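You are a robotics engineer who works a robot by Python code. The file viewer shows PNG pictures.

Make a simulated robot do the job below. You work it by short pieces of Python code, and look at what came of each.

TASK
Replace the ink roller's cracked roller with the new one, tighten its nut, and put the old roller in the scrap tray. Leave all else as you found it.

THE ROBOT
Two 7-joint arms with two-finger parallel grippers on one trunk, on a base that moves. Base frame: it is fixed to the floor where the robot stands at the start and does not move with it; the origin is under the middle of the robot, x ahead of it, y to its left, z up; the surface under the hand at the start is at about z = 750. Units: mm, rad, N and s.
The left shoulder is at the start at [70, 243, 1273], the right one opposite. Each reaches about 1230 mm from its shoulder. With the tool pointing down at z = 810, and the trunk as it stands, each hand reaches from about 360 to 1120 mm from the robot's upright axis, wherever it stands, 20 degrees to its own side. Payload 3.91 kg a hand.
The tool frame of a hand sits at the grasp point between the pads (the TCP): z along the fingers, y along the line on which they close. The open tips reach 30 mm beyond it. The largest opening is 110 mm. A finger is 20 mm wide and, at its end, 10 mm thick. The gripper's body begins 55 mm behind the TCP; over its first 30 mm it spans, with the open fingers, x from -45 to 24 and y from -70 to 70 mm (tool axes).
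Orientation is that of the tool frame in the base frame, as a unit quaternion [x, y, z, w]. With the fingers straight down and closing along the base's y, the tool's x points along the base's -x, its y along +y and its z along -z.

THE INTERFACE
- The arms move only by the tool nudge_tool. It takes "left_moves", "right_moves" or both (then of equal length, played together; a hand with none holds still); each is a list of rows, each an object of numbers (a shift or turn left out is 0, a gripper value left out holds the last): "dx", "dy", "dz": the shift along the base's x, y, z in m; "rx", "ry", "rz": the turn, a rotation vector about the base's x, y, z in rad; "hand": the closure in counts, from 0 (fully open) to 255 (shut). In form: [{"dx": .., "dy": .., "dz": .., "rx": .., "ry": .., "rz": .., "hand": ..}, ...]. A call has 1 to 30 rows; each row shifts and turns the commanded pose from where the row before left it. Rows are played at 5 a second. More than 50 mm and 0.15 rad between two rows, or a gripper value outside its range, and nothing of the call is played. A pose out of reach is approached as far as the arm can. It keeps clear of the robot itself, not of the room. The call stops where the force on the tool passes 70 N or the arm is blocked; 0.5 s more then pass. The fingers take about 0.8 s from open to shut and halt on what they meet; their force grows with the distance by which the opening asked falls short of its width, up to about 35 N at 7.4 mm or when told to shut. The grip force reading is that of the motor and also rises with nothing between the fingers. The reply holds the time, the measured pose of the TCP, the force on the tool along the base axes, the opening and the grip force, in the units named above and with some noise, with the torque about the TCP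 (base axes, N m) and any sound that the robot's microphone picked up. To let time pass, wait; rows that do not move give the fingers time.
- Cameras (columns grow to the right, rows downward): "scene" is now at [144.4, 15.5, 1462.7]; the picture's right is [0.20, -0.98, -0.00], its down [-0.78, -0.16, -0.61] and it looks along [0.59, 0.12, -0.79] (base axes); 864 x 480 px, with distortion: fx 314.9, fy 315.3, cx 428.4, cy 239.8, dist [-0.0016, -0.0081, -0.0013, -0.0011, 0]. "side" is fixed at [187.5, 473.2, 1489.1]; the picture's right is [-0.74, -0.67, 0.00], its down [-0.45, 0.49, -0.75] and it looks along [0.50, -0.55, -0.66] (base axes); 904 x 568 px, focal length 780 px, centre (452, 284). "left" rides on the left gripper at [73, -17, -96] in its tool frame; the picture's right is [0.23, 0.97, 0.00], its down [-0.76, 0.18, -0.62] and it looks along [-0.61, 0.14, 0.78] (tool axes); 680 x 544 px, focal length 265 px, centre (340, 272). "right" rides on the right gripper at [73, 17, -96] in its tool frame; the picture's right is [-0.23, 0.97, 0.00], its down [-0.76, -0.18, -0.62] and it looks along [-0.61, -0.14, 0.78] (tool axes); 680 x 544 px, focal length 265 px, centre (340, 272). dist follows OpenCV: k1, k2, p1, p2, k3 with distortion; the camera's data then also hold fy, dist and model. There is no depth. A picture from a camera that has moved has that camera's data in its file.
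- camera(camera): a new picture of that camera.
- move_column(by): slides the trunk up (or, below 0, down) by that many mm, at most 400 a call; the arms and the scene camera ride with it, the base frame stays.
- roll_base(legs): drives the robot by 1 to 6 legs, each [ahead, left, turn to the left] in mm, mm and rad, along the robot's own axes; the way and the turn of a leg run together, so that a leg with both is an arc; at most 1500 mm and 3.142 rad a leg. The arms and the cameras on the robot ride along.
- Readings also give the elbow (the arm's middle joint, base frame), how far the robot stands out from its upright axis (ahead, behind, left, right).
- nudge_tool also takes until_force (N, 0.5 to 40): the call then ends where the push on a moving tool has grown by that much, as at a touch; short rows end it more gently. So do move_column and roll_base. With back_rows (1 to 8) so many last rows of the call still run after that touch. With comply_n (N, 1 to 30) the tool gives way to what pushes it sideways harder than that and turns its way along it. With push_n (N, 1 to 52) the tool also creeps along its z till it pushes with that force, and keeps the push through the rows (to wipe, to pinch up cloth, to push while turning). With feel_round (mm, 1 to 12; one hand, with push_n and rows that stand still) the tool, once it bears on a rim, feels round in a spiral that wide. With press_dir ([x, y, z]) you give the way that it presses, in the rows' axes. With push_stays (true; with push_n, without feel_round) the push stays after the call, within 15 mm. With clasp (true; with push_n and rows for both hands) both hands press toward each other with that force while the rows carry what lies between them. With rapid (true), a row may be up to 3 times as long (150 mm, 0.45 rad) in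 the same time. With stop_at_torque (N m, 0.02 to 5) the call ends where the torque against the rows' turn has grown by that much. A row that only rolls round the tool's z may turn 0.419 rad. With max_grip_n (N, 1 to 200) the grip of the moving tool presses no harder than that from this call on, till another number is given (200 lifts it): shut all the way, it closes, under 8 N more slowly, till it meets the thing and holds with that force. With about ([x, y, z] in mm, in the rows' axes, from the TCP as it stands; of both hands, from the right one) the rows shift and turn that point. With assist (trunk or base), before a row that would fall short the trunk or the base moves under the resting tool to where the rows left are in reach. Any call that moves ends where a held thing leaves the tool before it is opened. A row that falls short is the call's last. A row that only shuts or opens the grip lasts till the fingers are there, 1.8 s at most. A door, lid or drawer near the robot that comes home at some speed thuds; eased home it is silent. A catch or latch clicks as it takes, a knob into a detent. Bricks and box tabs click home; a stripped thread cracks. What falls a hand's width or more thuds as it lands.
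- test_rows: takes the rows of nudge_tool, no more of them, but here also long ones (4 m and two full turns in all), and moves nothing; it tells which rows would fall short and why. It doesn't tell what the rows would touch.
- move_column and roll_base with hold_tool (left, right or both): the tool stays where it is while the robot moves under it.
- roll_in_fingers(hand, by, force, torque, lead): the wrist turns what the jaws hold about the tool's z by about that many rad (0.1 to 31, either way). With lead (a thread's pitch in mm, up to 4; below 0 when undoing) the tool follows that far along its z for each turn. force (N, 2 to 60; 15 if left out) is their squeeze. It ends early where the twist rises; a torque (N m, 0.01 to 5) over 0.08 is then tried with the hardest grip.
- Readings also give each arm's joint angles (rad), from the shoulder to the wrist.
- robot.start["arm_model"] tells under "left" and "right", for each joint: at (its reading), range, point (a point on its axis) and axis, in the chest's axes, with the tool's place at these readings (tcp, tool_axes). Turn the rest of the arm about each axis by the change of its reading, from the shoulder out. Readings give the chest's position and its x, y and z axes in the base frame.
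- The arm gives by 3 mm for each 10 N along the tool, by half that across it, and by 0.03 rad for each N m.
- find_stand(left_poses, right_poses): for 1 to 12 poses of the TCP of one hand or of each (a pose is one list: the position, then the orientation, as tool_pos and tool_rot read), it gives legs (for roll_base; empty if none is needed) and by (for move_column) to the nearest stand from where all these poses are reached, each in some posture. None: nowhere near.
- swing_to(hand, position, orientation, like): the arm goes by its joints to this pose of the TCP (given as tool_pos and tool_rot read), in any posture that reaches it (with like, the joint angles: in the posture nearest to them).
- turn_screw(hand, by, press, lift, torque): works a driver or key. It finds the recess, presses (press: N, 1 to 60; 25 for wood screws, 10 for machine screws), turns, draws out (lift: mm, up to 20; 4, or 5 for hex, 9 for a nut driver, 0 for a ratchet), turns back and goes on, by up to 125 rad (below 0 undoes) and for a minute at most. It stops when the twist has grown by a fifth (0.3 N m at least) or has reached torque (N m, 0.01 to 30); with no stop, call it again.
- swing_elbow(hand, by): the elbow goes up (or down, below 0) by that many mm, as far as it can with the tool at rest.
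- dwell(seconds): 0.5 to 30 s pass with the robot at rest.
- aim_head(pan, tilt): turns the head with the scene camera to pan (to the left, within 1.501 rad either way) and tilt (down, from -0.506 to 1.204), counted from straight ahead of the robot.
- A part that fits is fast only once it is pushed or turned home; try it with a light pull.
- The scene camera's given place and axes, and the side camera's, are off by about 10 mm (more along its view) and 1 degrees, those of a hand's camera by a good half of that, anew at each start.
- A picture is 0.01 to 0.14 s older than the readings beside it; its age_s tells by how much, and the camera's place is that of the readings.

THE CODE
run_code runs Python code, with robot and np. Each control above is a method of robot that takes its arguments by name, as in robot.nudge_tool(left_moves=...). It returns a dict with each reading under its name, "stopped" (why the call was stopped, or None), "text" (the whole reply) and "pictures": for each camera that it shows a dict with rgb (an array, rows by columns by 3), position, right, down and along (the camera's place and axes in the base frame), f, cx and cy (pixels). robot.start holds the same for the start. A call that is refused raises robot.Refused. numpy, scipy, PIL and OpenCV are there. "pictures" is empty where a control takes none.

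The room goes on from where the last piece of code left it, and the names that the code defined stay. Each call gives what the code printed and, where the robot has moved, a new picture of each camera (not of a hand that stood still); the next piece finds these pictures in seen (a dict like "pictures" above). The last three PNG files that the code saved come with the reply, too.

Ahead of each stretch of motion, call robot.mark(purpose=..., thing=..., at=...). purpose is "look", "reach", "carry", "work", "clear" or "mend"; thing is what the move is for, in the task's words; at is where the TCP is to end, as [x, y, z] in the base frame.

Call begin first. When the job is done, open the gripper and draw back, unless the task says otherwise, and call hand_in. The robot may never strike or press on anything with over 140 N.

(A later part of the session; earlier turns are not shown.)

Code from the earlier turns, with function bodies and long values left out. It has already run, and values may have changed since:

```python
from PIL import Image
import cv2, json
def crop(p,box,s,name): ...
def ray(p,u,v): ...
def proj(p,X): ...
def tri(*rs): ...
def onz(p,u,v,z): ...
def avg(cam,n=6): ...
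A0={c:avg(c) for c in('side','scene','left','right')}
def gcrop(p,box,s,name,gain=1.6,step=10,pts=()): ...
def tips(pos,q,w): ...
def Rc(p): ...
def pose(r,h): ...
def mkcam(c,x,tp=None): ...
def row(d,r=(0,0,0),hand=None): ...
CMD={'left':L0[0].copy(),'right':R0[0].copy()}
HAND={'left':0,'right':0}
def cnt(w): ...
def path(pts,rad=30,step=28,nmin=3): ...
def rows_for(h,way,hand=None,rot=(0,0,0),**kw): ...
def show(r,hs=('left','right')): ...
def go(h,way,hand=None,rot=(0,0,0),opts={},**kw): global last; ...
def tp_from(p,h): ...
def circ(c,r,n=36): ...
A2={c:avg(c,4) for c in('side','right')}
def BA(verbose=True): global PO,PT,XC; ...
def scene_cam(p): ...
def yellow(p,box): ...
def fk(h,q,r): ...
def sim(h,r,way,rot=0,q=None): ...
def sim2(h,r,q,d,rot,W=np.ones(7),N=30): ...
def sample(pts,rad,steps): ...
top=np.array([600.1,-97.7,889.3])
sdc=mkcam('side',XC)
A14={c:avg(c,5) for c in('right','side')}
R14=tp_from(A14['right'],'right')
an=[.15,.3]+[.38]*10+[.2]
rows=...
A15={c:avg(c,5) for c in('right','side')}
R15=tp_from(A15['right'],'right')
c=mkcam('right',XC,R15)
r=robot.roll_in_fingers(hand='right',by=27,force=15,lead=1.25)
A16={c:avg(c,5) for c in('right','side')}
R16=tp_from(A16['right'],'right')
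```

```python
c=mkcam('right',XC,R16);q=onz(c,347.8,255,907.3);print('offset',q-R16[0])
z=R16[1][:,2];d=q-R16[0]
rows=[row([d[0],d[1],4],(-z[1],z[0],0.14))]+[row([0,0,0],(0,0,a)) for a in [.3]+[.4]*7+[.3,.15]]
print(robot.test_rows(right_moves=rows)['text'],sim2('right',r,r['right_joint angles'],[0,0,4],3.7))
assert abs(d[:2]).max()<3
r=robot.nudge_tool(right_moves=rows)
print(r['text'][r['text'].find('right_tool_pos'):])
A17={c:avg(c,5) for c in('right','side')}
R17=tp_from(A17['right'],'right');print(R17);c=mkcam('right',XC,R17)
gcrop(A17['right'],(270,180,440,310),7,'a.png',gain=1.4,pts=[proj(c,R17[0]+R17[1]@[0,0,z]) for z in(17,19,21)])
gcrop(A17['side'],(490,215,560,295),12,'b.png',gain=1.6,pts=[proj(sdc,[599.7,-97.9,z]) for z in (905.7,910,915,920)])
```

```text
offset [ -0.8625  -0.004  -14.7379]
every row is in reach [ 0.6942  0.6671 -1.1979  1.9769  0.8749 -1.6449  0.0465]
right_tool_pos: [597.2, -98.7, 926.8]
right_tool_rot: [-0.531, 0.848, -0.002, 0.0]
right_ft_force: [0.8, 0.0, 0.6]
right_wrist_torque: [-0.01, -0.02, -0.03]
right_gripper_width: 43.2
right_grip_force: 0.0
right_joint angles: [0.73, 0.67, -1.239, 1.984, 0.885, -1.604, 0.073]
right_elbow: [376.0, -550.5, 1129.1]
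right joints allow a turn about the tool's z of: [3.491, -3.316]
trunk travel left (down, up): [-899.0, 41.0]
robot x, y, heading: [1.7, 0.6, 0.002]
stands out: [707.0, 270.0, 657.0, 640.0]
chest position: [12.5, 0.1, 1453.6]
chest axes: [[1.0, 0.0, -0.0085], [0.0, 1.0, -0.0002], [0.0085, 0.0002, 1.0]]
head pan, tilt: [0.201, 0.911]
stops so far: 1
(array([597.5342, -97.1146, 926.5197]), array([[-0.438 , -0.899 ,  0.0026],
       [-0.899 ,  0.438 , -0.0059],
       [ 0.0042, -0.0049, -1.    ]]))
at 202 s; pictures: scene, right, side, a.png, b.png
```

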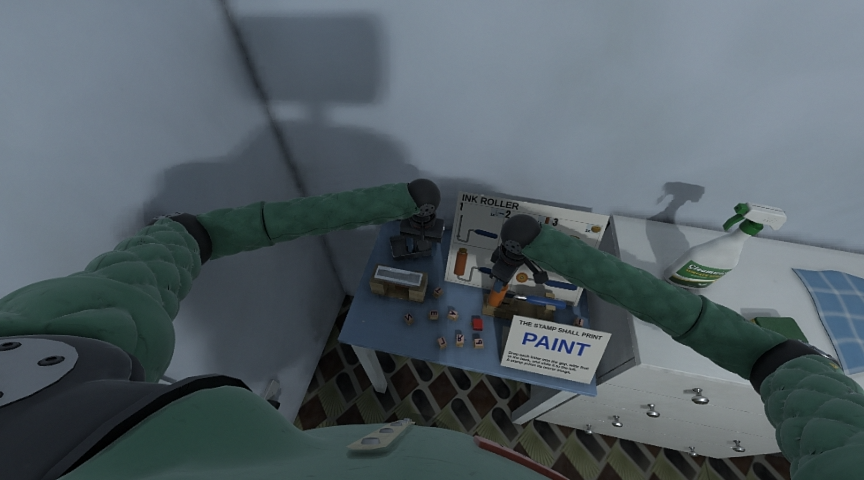

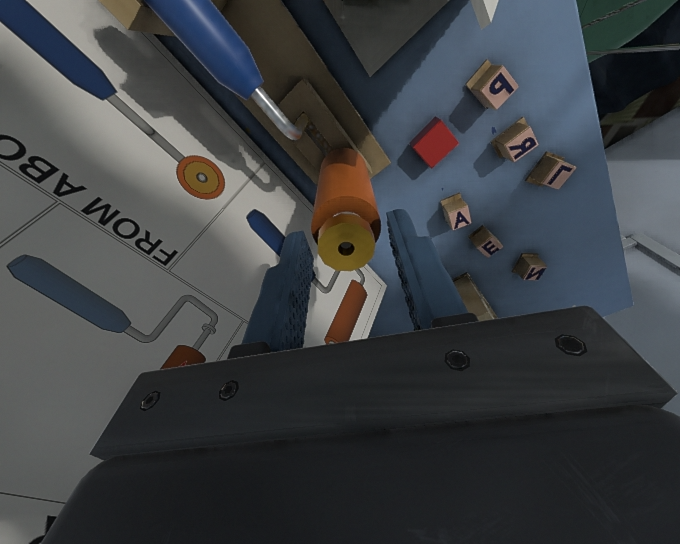

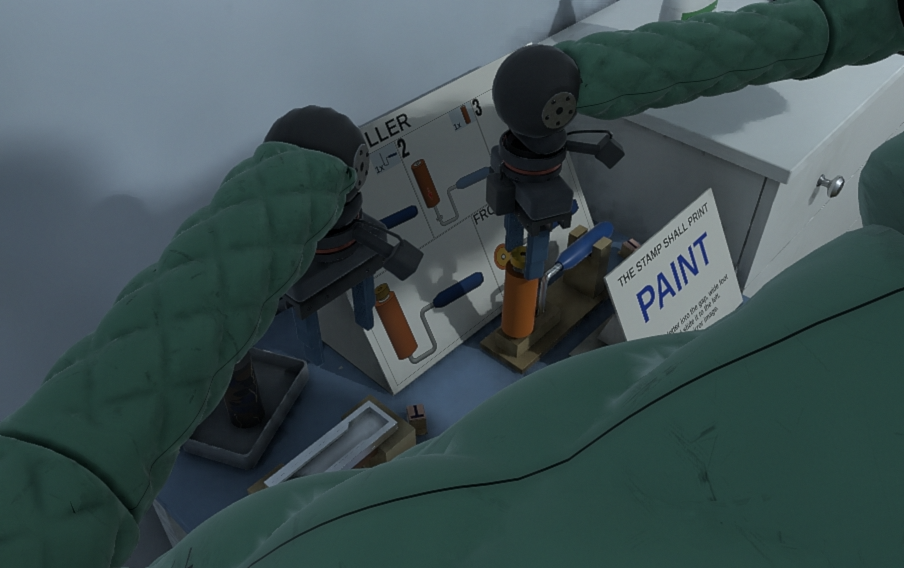

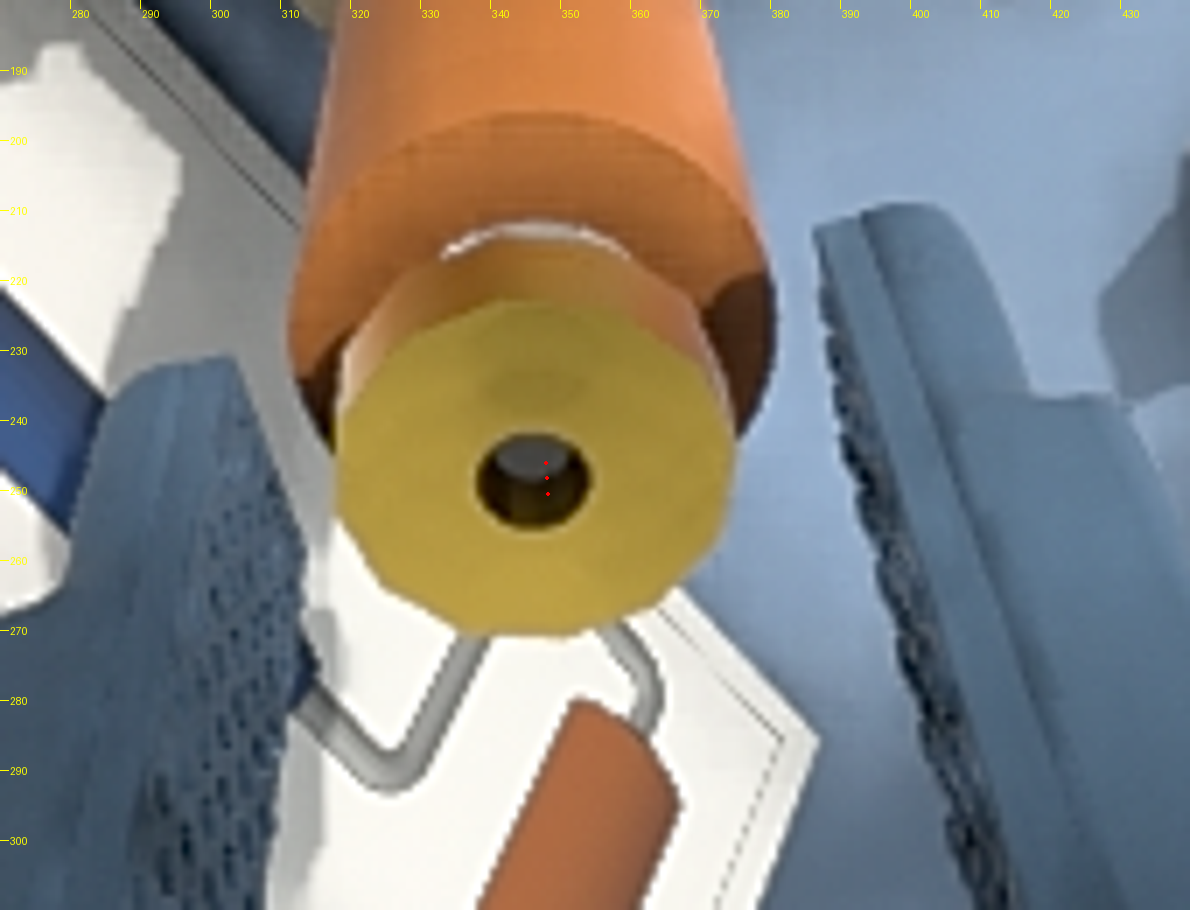

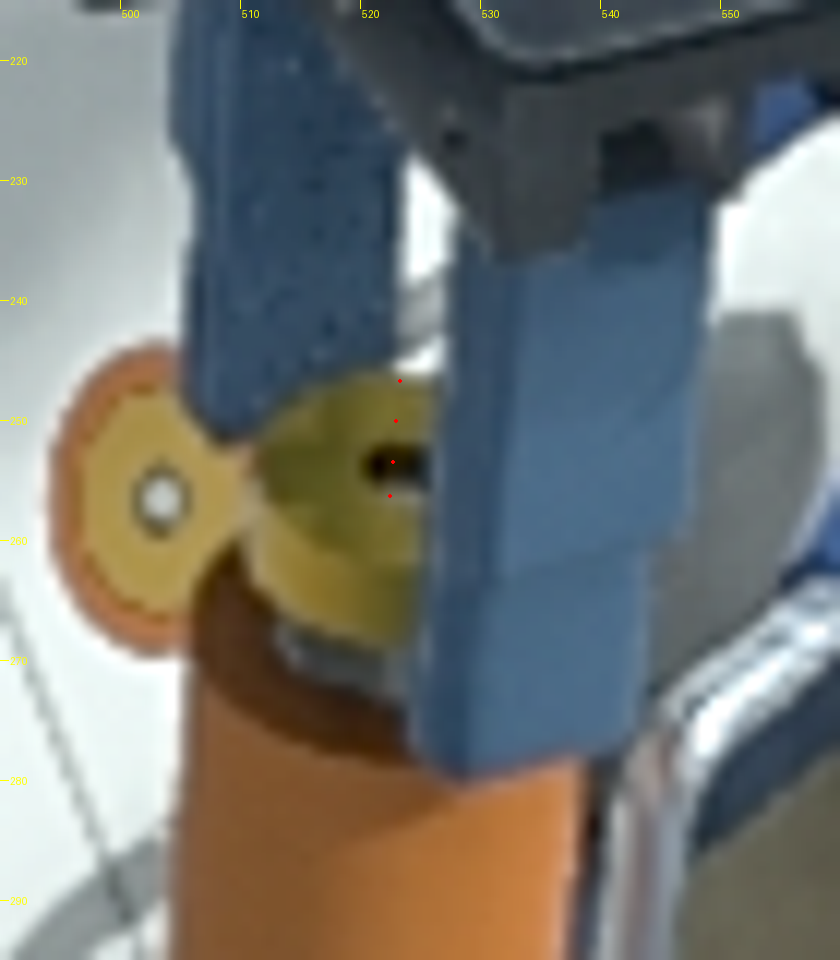

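```python
r=robot.roll_in_fingers(hand='right',by=16,force=15,lead=1.25)
print(r['text'][r['text'].find('right_tool_pos'):])
A18={c:avg(c,5) for c in('right','side')}
R18=tp_from(A18['right'],'right');print(R18);c=mkcam('right',XC,R18)
gcrop(A18['right'],(270,180,440,310),7,'a.png',gain=1.4,pts=[proj(c,R18[0]+R18[1]@[0,0,z]) for z in(17,19,21)])
im=np.hstack([A0['side']['rgb'][210:380,470:630],A18['side']['rgb'][210:380,470:630]]);Image.fromarray(np.clip(im*2.,0,255).astype('uint8')).resize((320*5,850),Image.BICUBIC).save('b.png')
```

```text
right_tool_pos: [598.4, -98.7, 925.2]
right_tool_rot: [-0.116, 0.993, -0.002, -0.002]
right_ft_force: [0.4, 0.8, -0.1]
right_mean force: [-0.31, -0.25, 0.31]
right_wrist_torque: [0.02, 0.0, 0.02]
right_gripper_width: 46.2
right_grip_force: 0.0
right_joint angles: [0.513, 0.581, -0.969, 1.977, 0.75, -1.754, 0.81]
right_elbow: [319.6, -513.2, 1058.8]
trunk travel left (down, up): [-899.0, 41.0]
robot x, y, heading: [1.7, 0.6, 0.002]
stands out: [707.0, 270.0, 657.0, 608.0]
chest position: [10.9, 1.2, 1452.2]
chest axes: [[1.0, 0.0, -0.0082], [0.0, 1.0, -0.0004], [0.0082, 0.0004, 1.0]]
head pan, tilt: [0.201, 0.911]
stops so far: 1
fingers rolled: 10.524
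strokes: 10
stopped: it turns too hard, or the strokes slip, at about 0.45 N m
(array([598.6429, -98.7657, 925.3758]), array([[-0.9732, -0.2298, -0.0049],
       [-0.2298,  0.9732, -0.0051],
       [ 0.0059, -0.0039, -1.    ]]))
at 254 s; pictures: scene, right, side, a.png, b.png
```

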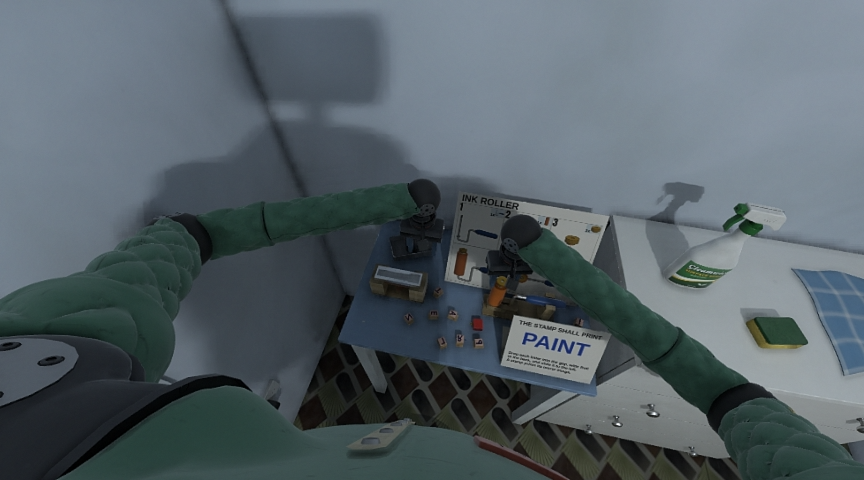

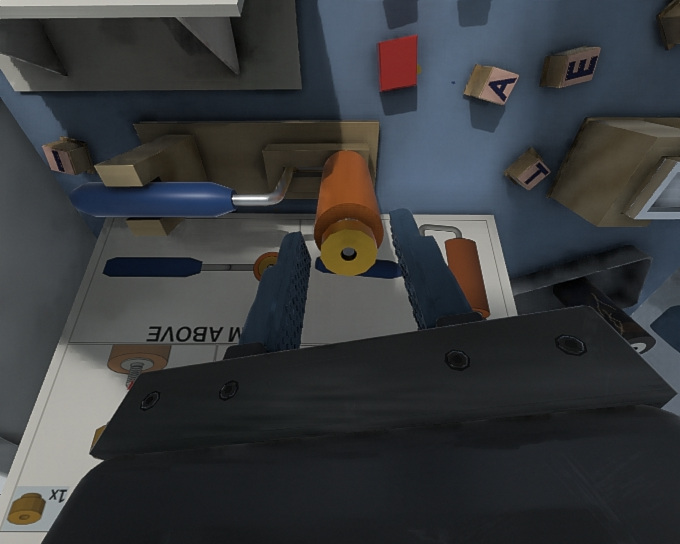

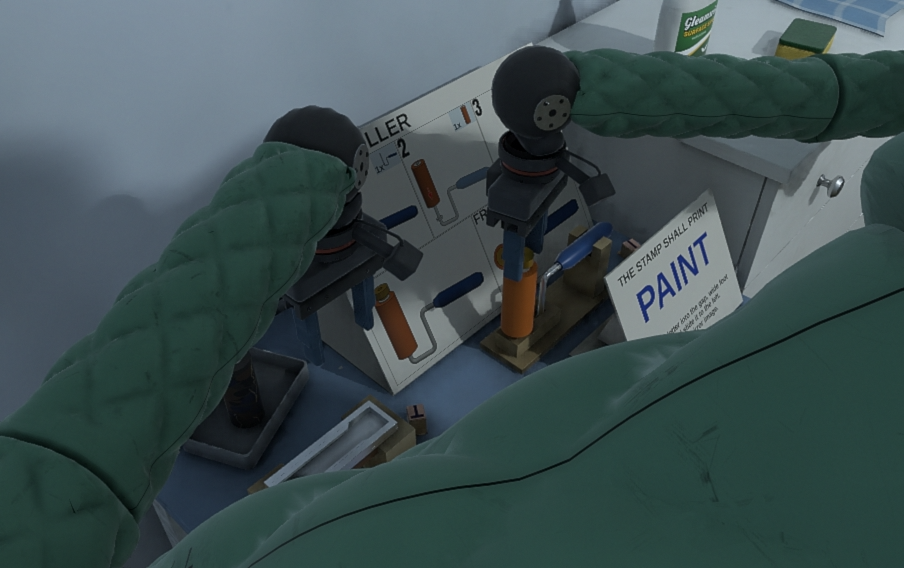

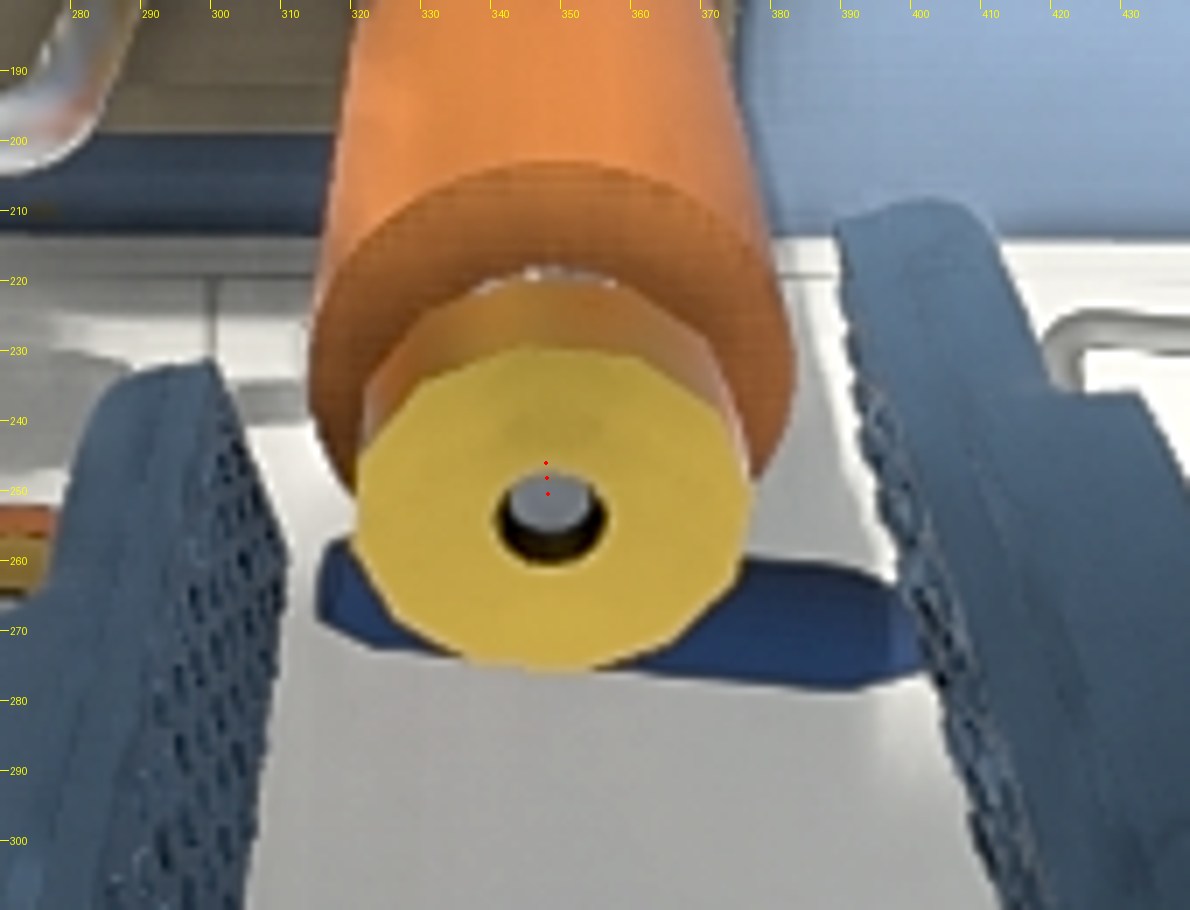

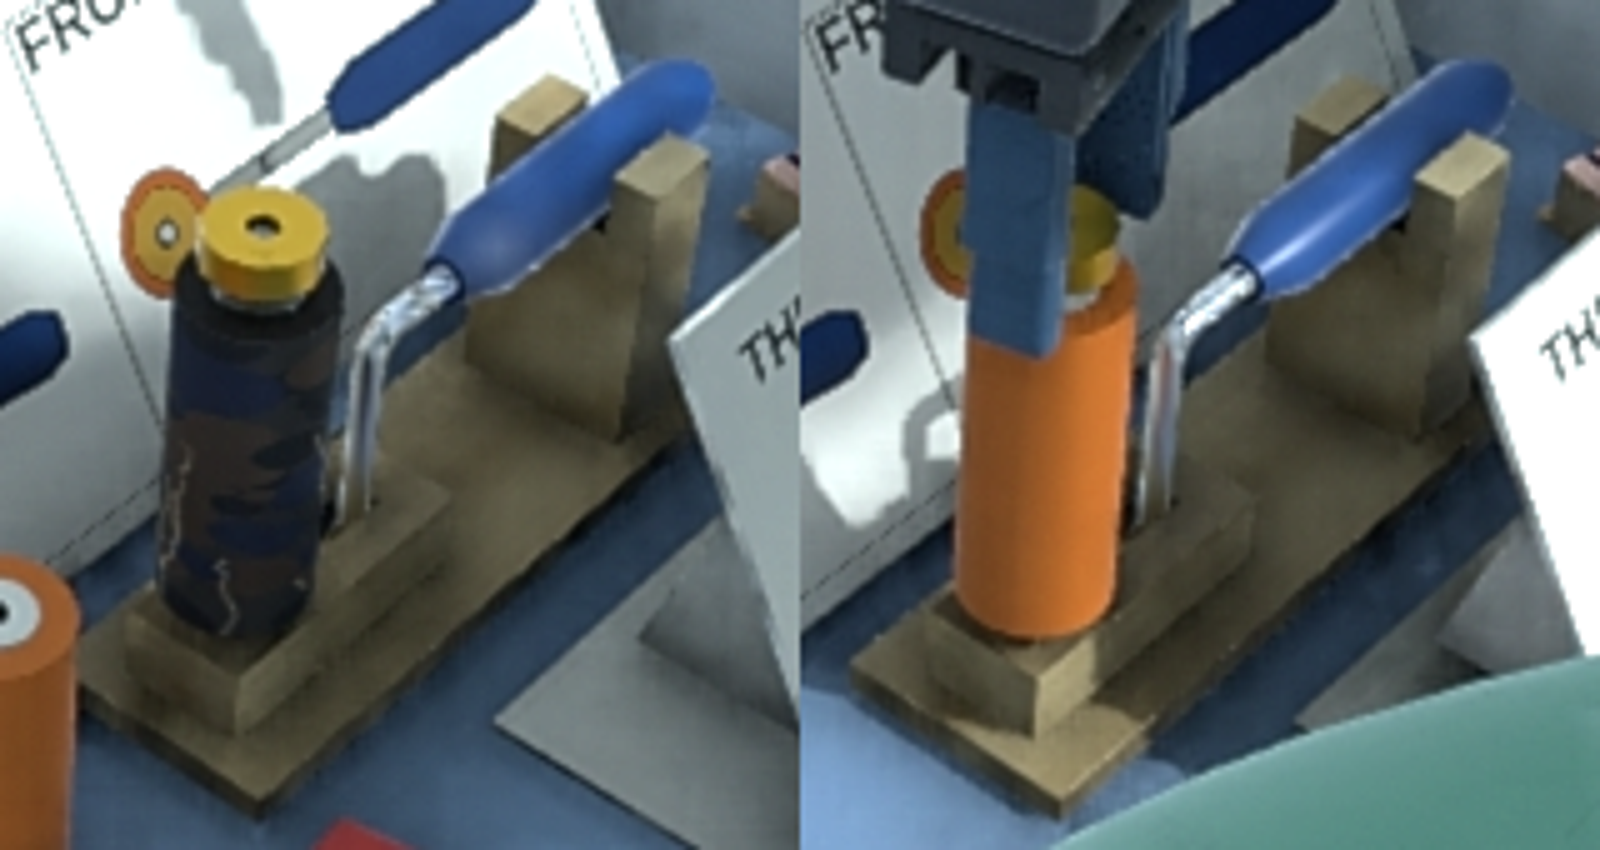

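```python
ctr=onz(c,348.8,254,905.7);d=ctr-(R18[0]+R18[1]@[0,0,19.7]);print('offset',d)
V=[(342.5,229),(358,230.3),(371.5,238),(377.5,250),(376,261.5),(367.5,271),(326.5,268),(320.5,257),(321.5,245),(330,235)]
an=np.array([np.arctan2(*(onz(c,*v,905.7)-ctr)[1::-1]) for v in V]);ph=np.angle(np.exp(12j*an).mean())/12
print(np.degrees(an).round(),np.degrees(ph))
ya=np.arctan2(R18[1][1,1],R18[1][0,1]);da=np.angle(np.exp(12j*(ph+np.pi/12-ya)))/12;print('to flats',da)
assert abs(d[:2]).max()<4.5
rows=[row([d[0]*.42,d[1]*.42,-.4],(0,0,da/2),hand=cnt(41)),row([d[0]*.42,d[1]*.42,-.4],(0,0,da/2),hand=cnt(36)),row([0,0,0],hand=255)]
r=robot.nudge_tool(right_moves=rows,max_grip_n=200);show(r,('right',));B0=avg('right',3)
r=robot.nudge_tool(right_moves=[row([0,0,0],(0,0,-0.02))]*25,stop_at_torque=0.55);show(r,('right',));B1=avg('right',3)
im=np.hstack([B0['rgb'][150:300,250:420],B1['rgb'][150:300,250:420]]);Image.fromarray(np.clip(im*1.6,0,255).astype('uint8')).resize((340*4,600),Image.BICUBIC).save('a.png')
```

```text
offset [3.9527 0.467  0.0237]
[-167.  163.  131.   99.   71.   42.  -52.  -83. -112. -140.] 10.187689024758226
to flats 0.20773735652802214
t 255.6 stopped None
right [602.0, -98.9, 923.4] [-0.222, 0.975, -0.003, -0.003] F [0.9, 0.0, 0.0] T [0.04, 0.05, 0.12] w 27.5 g 35.0 [0.552, 0.597, -1.012, 1.969, 0.78, -1.73, 0.618]
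t 261.7 stopped None
right [602.3, -98.4, 924.9] [0.025, 1.0, -0.002, -0.004] F [0.0, -0.6, 0.5] T [-0.02, 0.01, 0.08] w 28.2 g 35.4 [0.464, 0.546, -0.899, 1.97, 0.714, -1.794, 1.047]
at 262 s; pictures: scene, right, side, a.png
```

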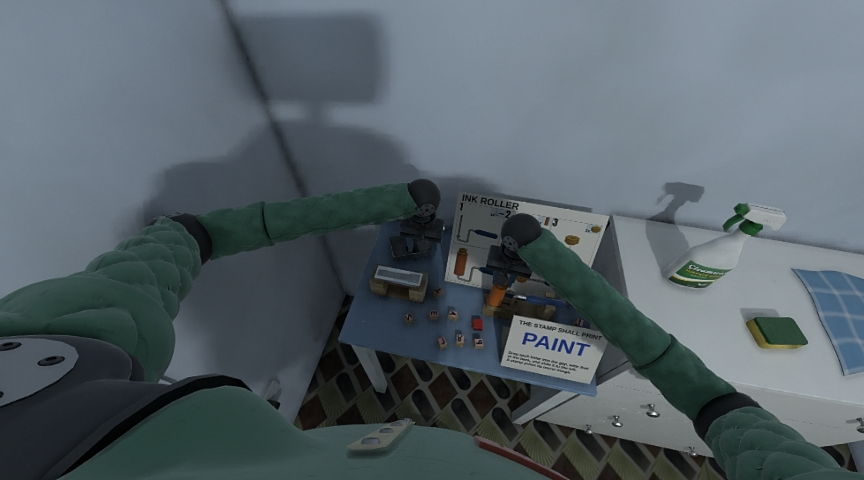

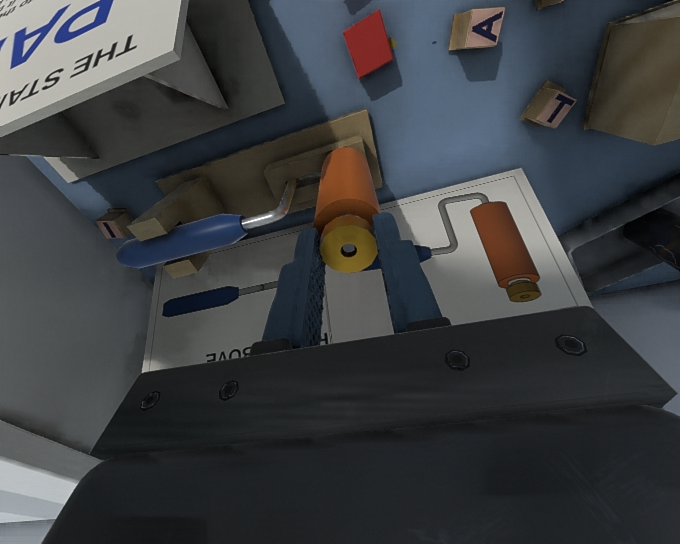

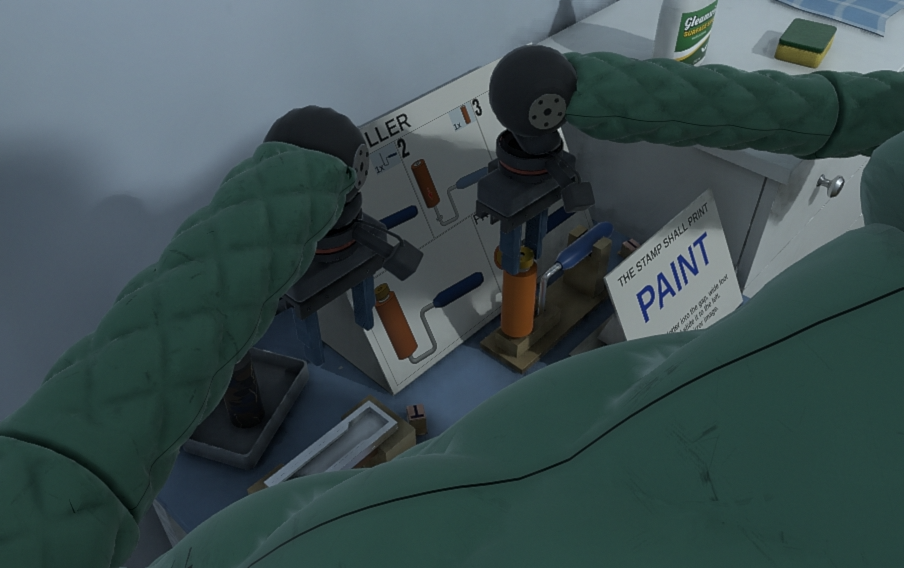

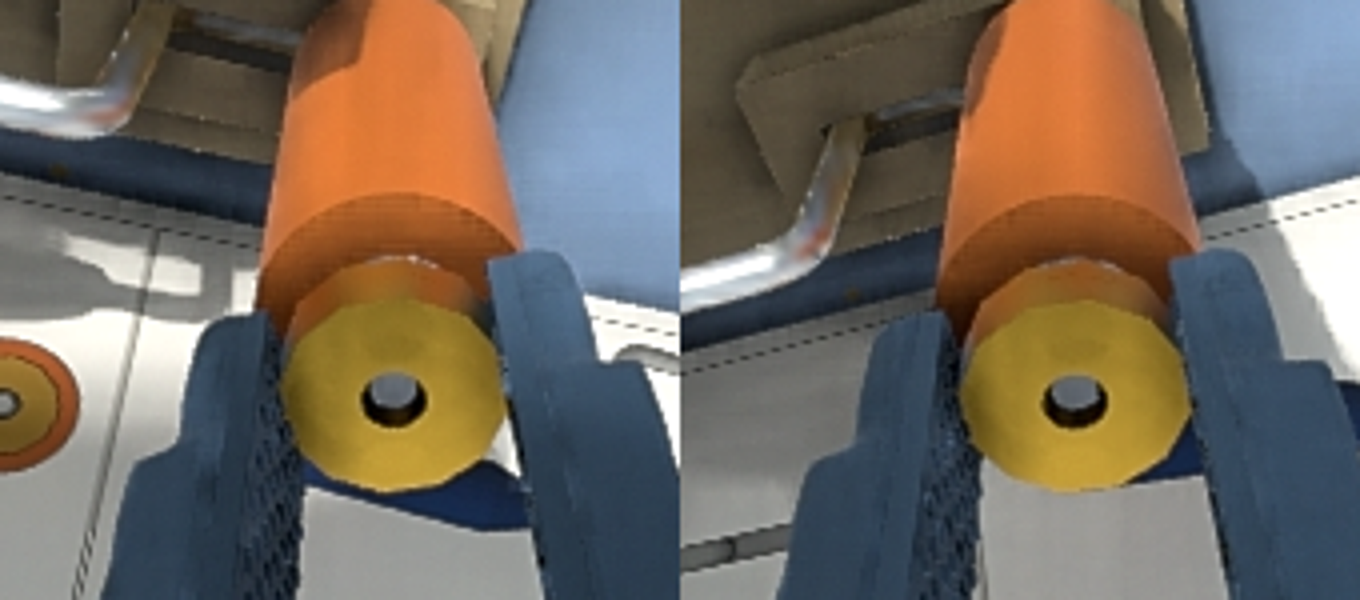

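```python
print(r['text'][r['text'].find('right_tool_pos'):])
B1=avg('right',8)
def topview(p,uv,zt=905.7,s=16,half=22):
    tp=tp_from(p,'right');c=mkcam('right',XC,tp);o,d=ray(c,*uv);ct=o+d*(zt-o[2])/d[2]
    g=np.arange(-half,half,1/s);X,Y=np.meshgrid(g,-g);D=np.stack([X+ct[0],Y+ct[1],X*0+zt],-1)-c['position']
    u=c['cx']+c['f']*(D@c['right'])/(D@c['along'])-.5;v=c['cy']+c['f']*(D@c['down'])/(D@c['along'])-.5
    im=cv2.remap(p['rgb'],u.astype('f'),v.astype('f'),cv2.INTER_CUBIC);im=np.clip(im*1.7,0,255).astype('uint8')
    for a in range(0,360,30):
        cs=np.array([np.cos(np.radians(a)),-np.sin(np.radians(a))]);cv2.line(im,tuple((half*s+cs*16.3*s).astype(int).tolist()),tuple((half*s+cs*19*s).astype(int).tolist()),(255,0,0),1)
    return im
ims=[topview(A2['right'],(347.2,249.4)),topview(A18['right'],(348.8,254)),topview(B0,(348.7,250)),topview(B1,(349,250.3))]
Image.fromarray(np.vstack([np.hstack(ims[:2]),np.hstack(ims[2:])])).save('a.png')
```

```text
right_tool_pos: [602.3, -98.4, 924.9]
right_tool_rot: [0.025, 1.0, -0.002, -0.004]
right_ft_force: [0.0, -0.6, 0.5]
right_wrist_torque: [-0.02, 0.01, 0.08]
right_gripper_width: 28.2
right_grip_force: 35.4
right_joint angles: [0.464, 0.546, -0.899, 1.97, 0.714, -1.794, 1.047]
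right_elbow: [306.4, -498.0, 1038.9]
right joints allow a turn about the tool's z of: [2.269, -4.538]
trunk travel left (down, up): [-899.0, 41.0]
robot x, y, heading: [1.7, 0.6, 0.002]
stands out: [707.0, 270.0, 657.0, 593.0]
chest position: [10.9, 1.2, 1452.2]
chest axes: [[1.0, 0.0, -0.0083], [0.0, 1.0, -0.0004], [0.0083, 0.0004, 1.0]]
head pan, tilt: [0.201, 0.911]
stops so far: 1
at 262 s; pictures: a.png
```

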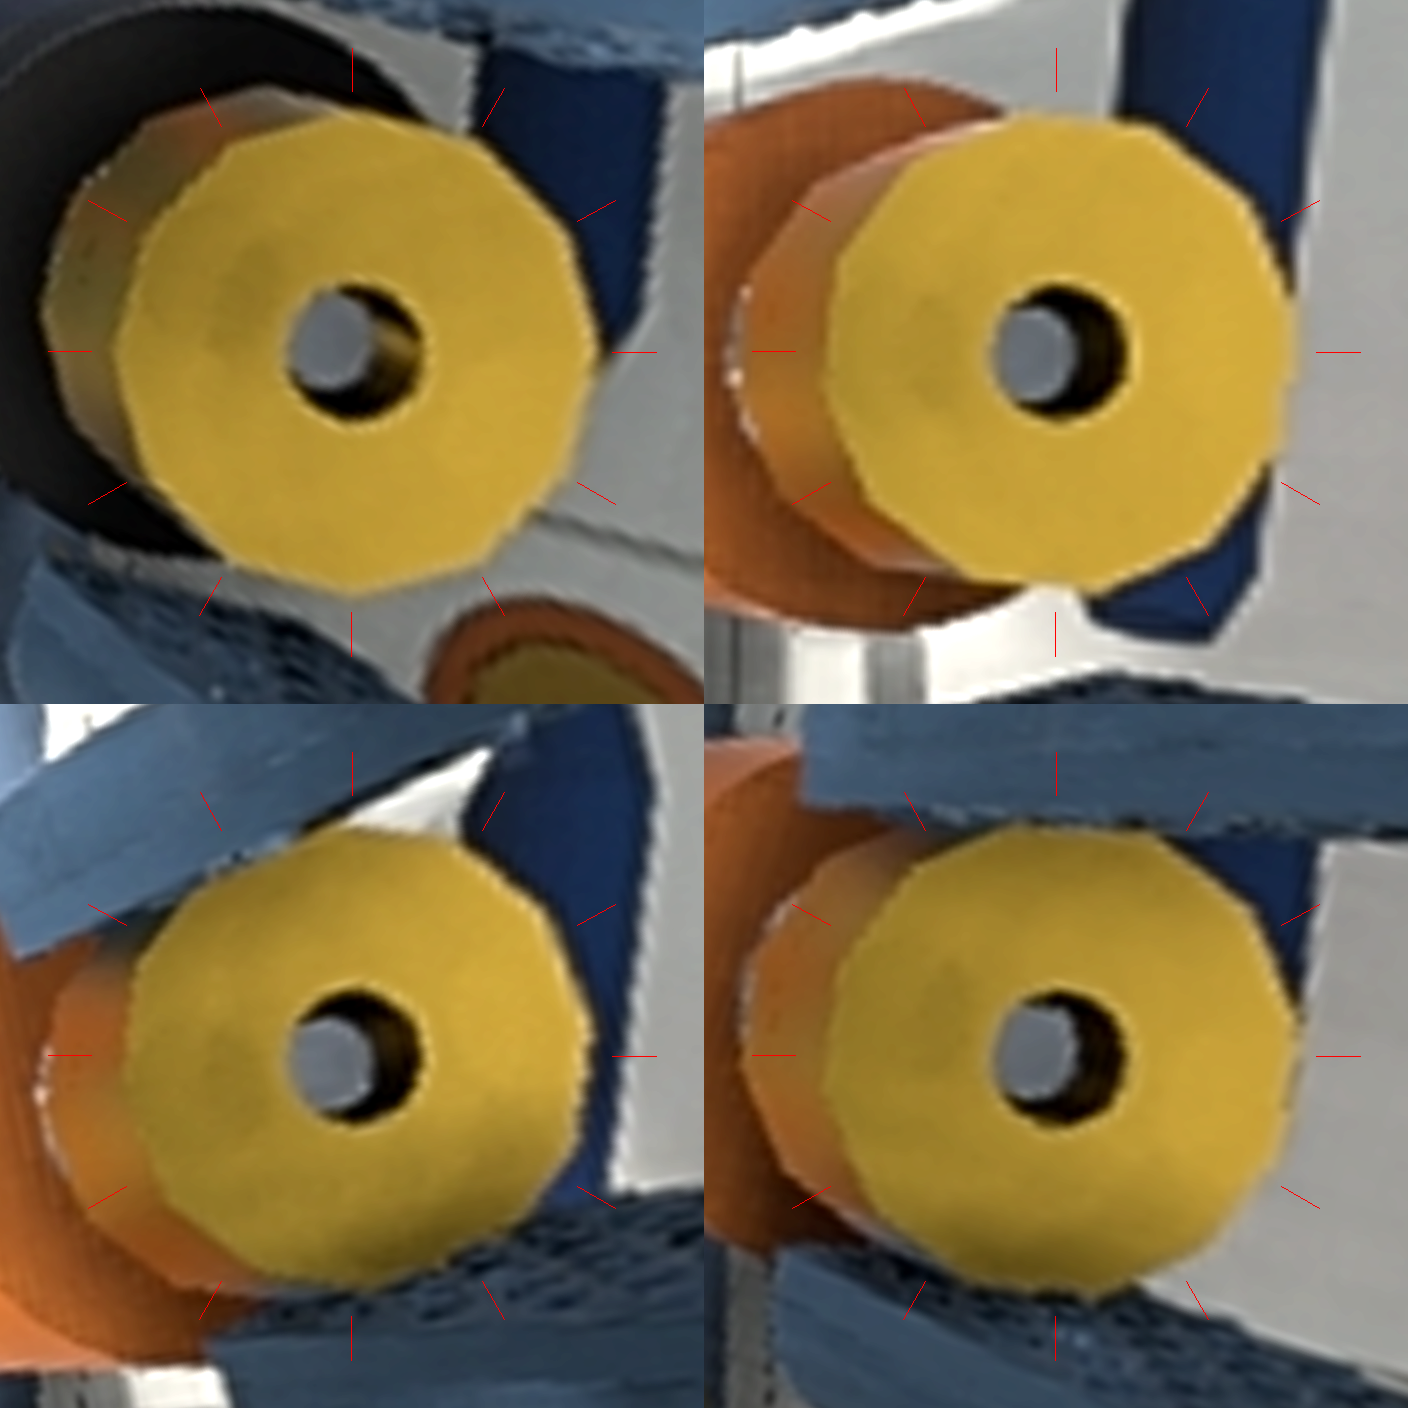

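```python
r=robot.nudge_tool(right_moves=[row([0,0,0],(0,0,-0.07))]*3,stop_at_torque=0.6);print(r['text'][r['text'].find('right_tool_pos'):]);B2=avg('right',8)
Image.fromarray(np.hstack([ims[3],topview(B2,(349,250.3))])).save('a.png')
```

```text
right_tool_pos: [602.5, -98.3, 925.2]
right_tool_rot: [0.127, 0.992, -0.002, -0.002]
right_ft_force: [-0.4, -1.3, 1.2]
right_wrist_torque: [-0.02, -0.04, 0.35]
right_gripper_width: 27.2
right_grip_force: 35.2
right_joint angles: [0.436, 0.527, -0.86, 1.969, 0.684, -1.812, 1.222]
right_elbow: [296.6, -490.2, 1030.0]
right joints allow a turn about the tool's z of: [2.094, -4.712]
trunk travel left (down, up): [-899.0, 41.0]
robot x, y, heading: [1.7, 0.6, 0.002]
stands out: [707.0, 270.0, 657.0, 584.0]
chest position: [11.2, 0.5, 1454.5]
chest axes: [[1.0, 0.0, -0.0081], [0.0, 1.0, -0.0004], [0.0081, 0.0004, 1.0]]
head pan, tilt: [0.201, 0.911]
stops so far: 1
at 263 s; pictures: scene, right, side, a.png
```

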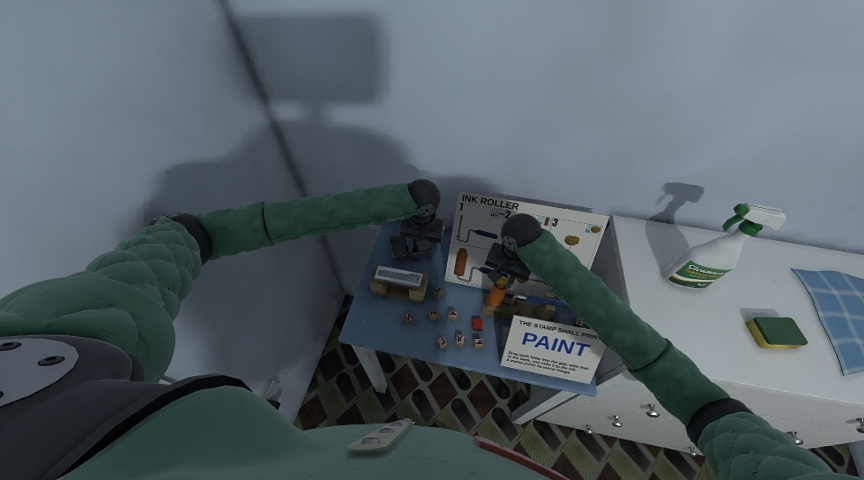

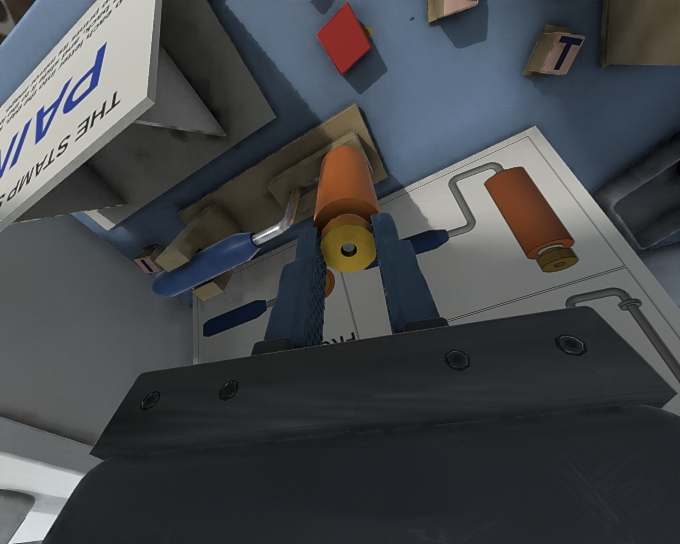

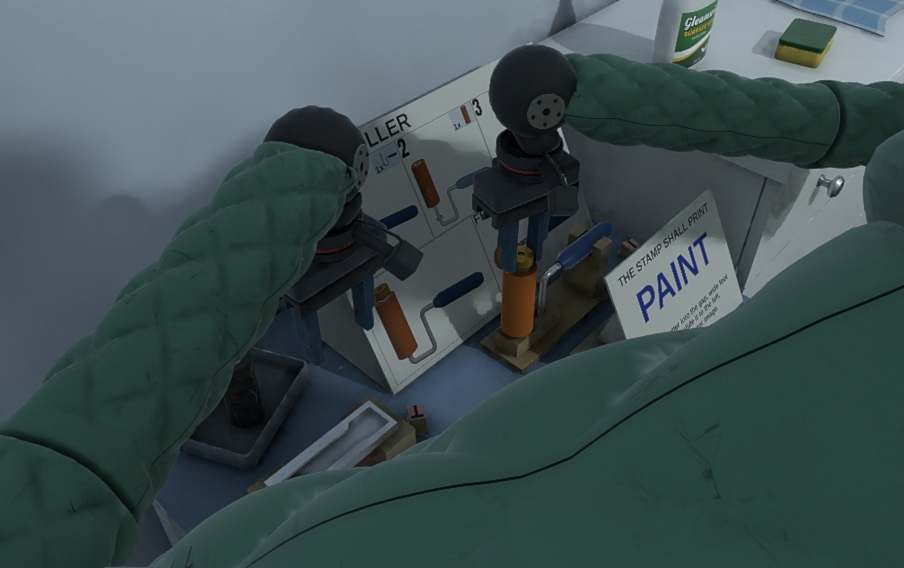

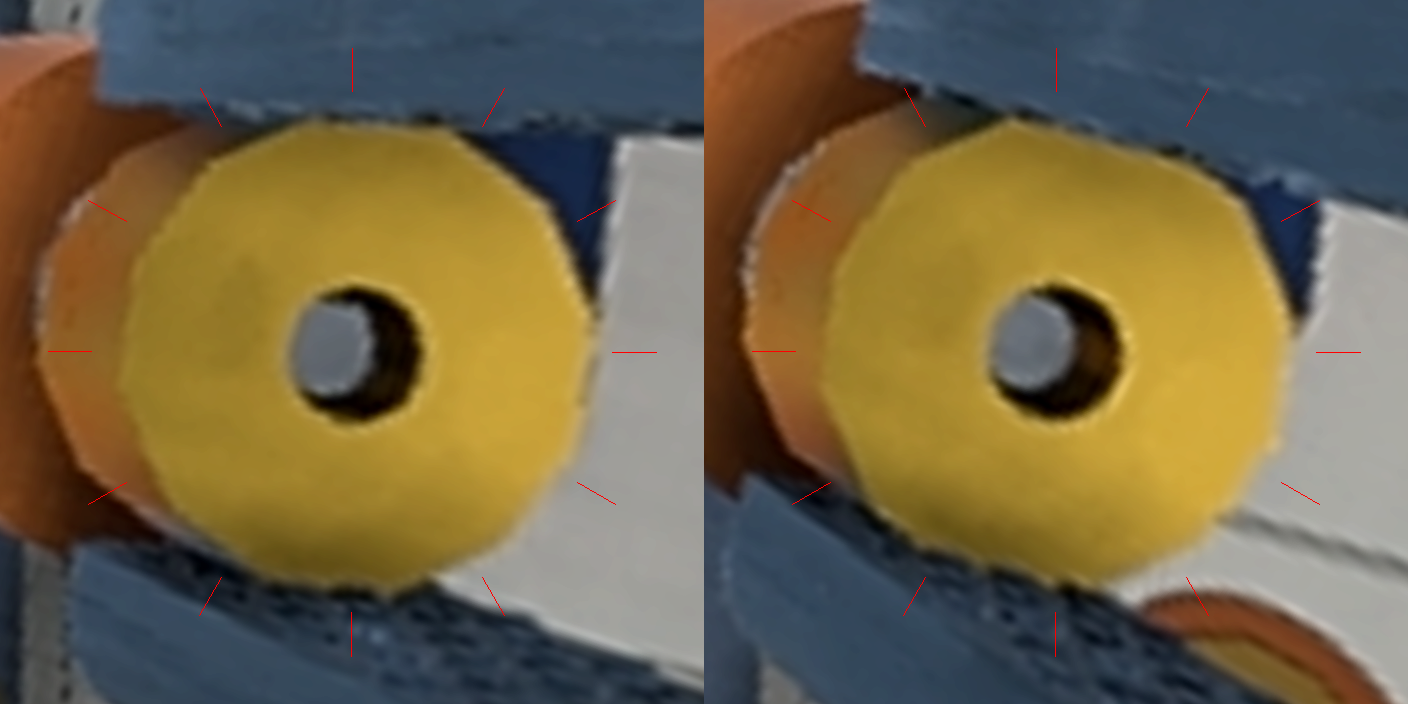

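```python
CMD['right']=np.array(r['right_tool_pos'],float);END=np.array([585,-190,1005.])
robot.mark(purpose='clear',thing='nut',at=END.tolist())
HAND['right']=cnt(50)
rows=[row([0,0,0],hand=cnt(50))]+rows_for('right',[CMD['right']+[0,0,55],END],hand=cnt(80),rad=25,step=18)
r=robot.nudge_tool(right_moves=rows);print(r['text'][r['text'].find('right_tool_pos'):])
E={c:avg(c,6) for c in('side','scene','right','left')}
im=np.hstack([A0['side']['rgb'][225:380,470:630],E['side']['rgb'][225:380,470:630]]);Image.fromarray(np.clip(im*2.,0,255).astype('uint8')).resize((320*5,775),Image.BICUBIC).save('a.png')
gcrop(E['scene'],(330,180,640,400),4.5,'b.png',gain=1.3,step=50)
gcrop(E['left'],(250,160,500,350),4,'c.png',gain=1.5,step=50)
print(tri(ray(sdc,807,35),ray(scene_cam(E['scene']),780,331)))
```

```text
right_tool_pos: [584.4, -188.2, 1005.3]
right_tool_rot: [0.131, 0.991, -0.002, -0.001]
right_ft_force: [-0.8, -0.9, 0.3]
right_wrist_torque: [-0.01, 0.03, -0.02]
right_gripper_width: 80.1
right_grip_force: 0.0
right_joint angles: [0.565, 0.782, -0.918, 2.135, 0.925, -1.77, 1.318]
right_elbow: [307.6, -604.9, 1123.7]
right joints allow a turn about the tool's z of: [1.92, -4.538]
trunk travel left (down, up): [-899.0, 41.0]
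robot x, y, heading: [1.7, 0.6, 0.002]
stands out: [707.0, 270.0, 656.0, 698.0]
chest position: [11.6, -0.9, 1453.5]
chest axes: [[1.0, -0.0001, -0.0081], [0.0001, 1.0, 0.0004], [0.0081, -0.0004, 1.0]]
head pan, tilt: [0.201, 0.911]
stops so far: 1
(array([ 559.2, -724.1,  977.3]), [1.5, 1.5])
at 266 s; pictures: scene, right, side, a.png, b.png, c.png
```

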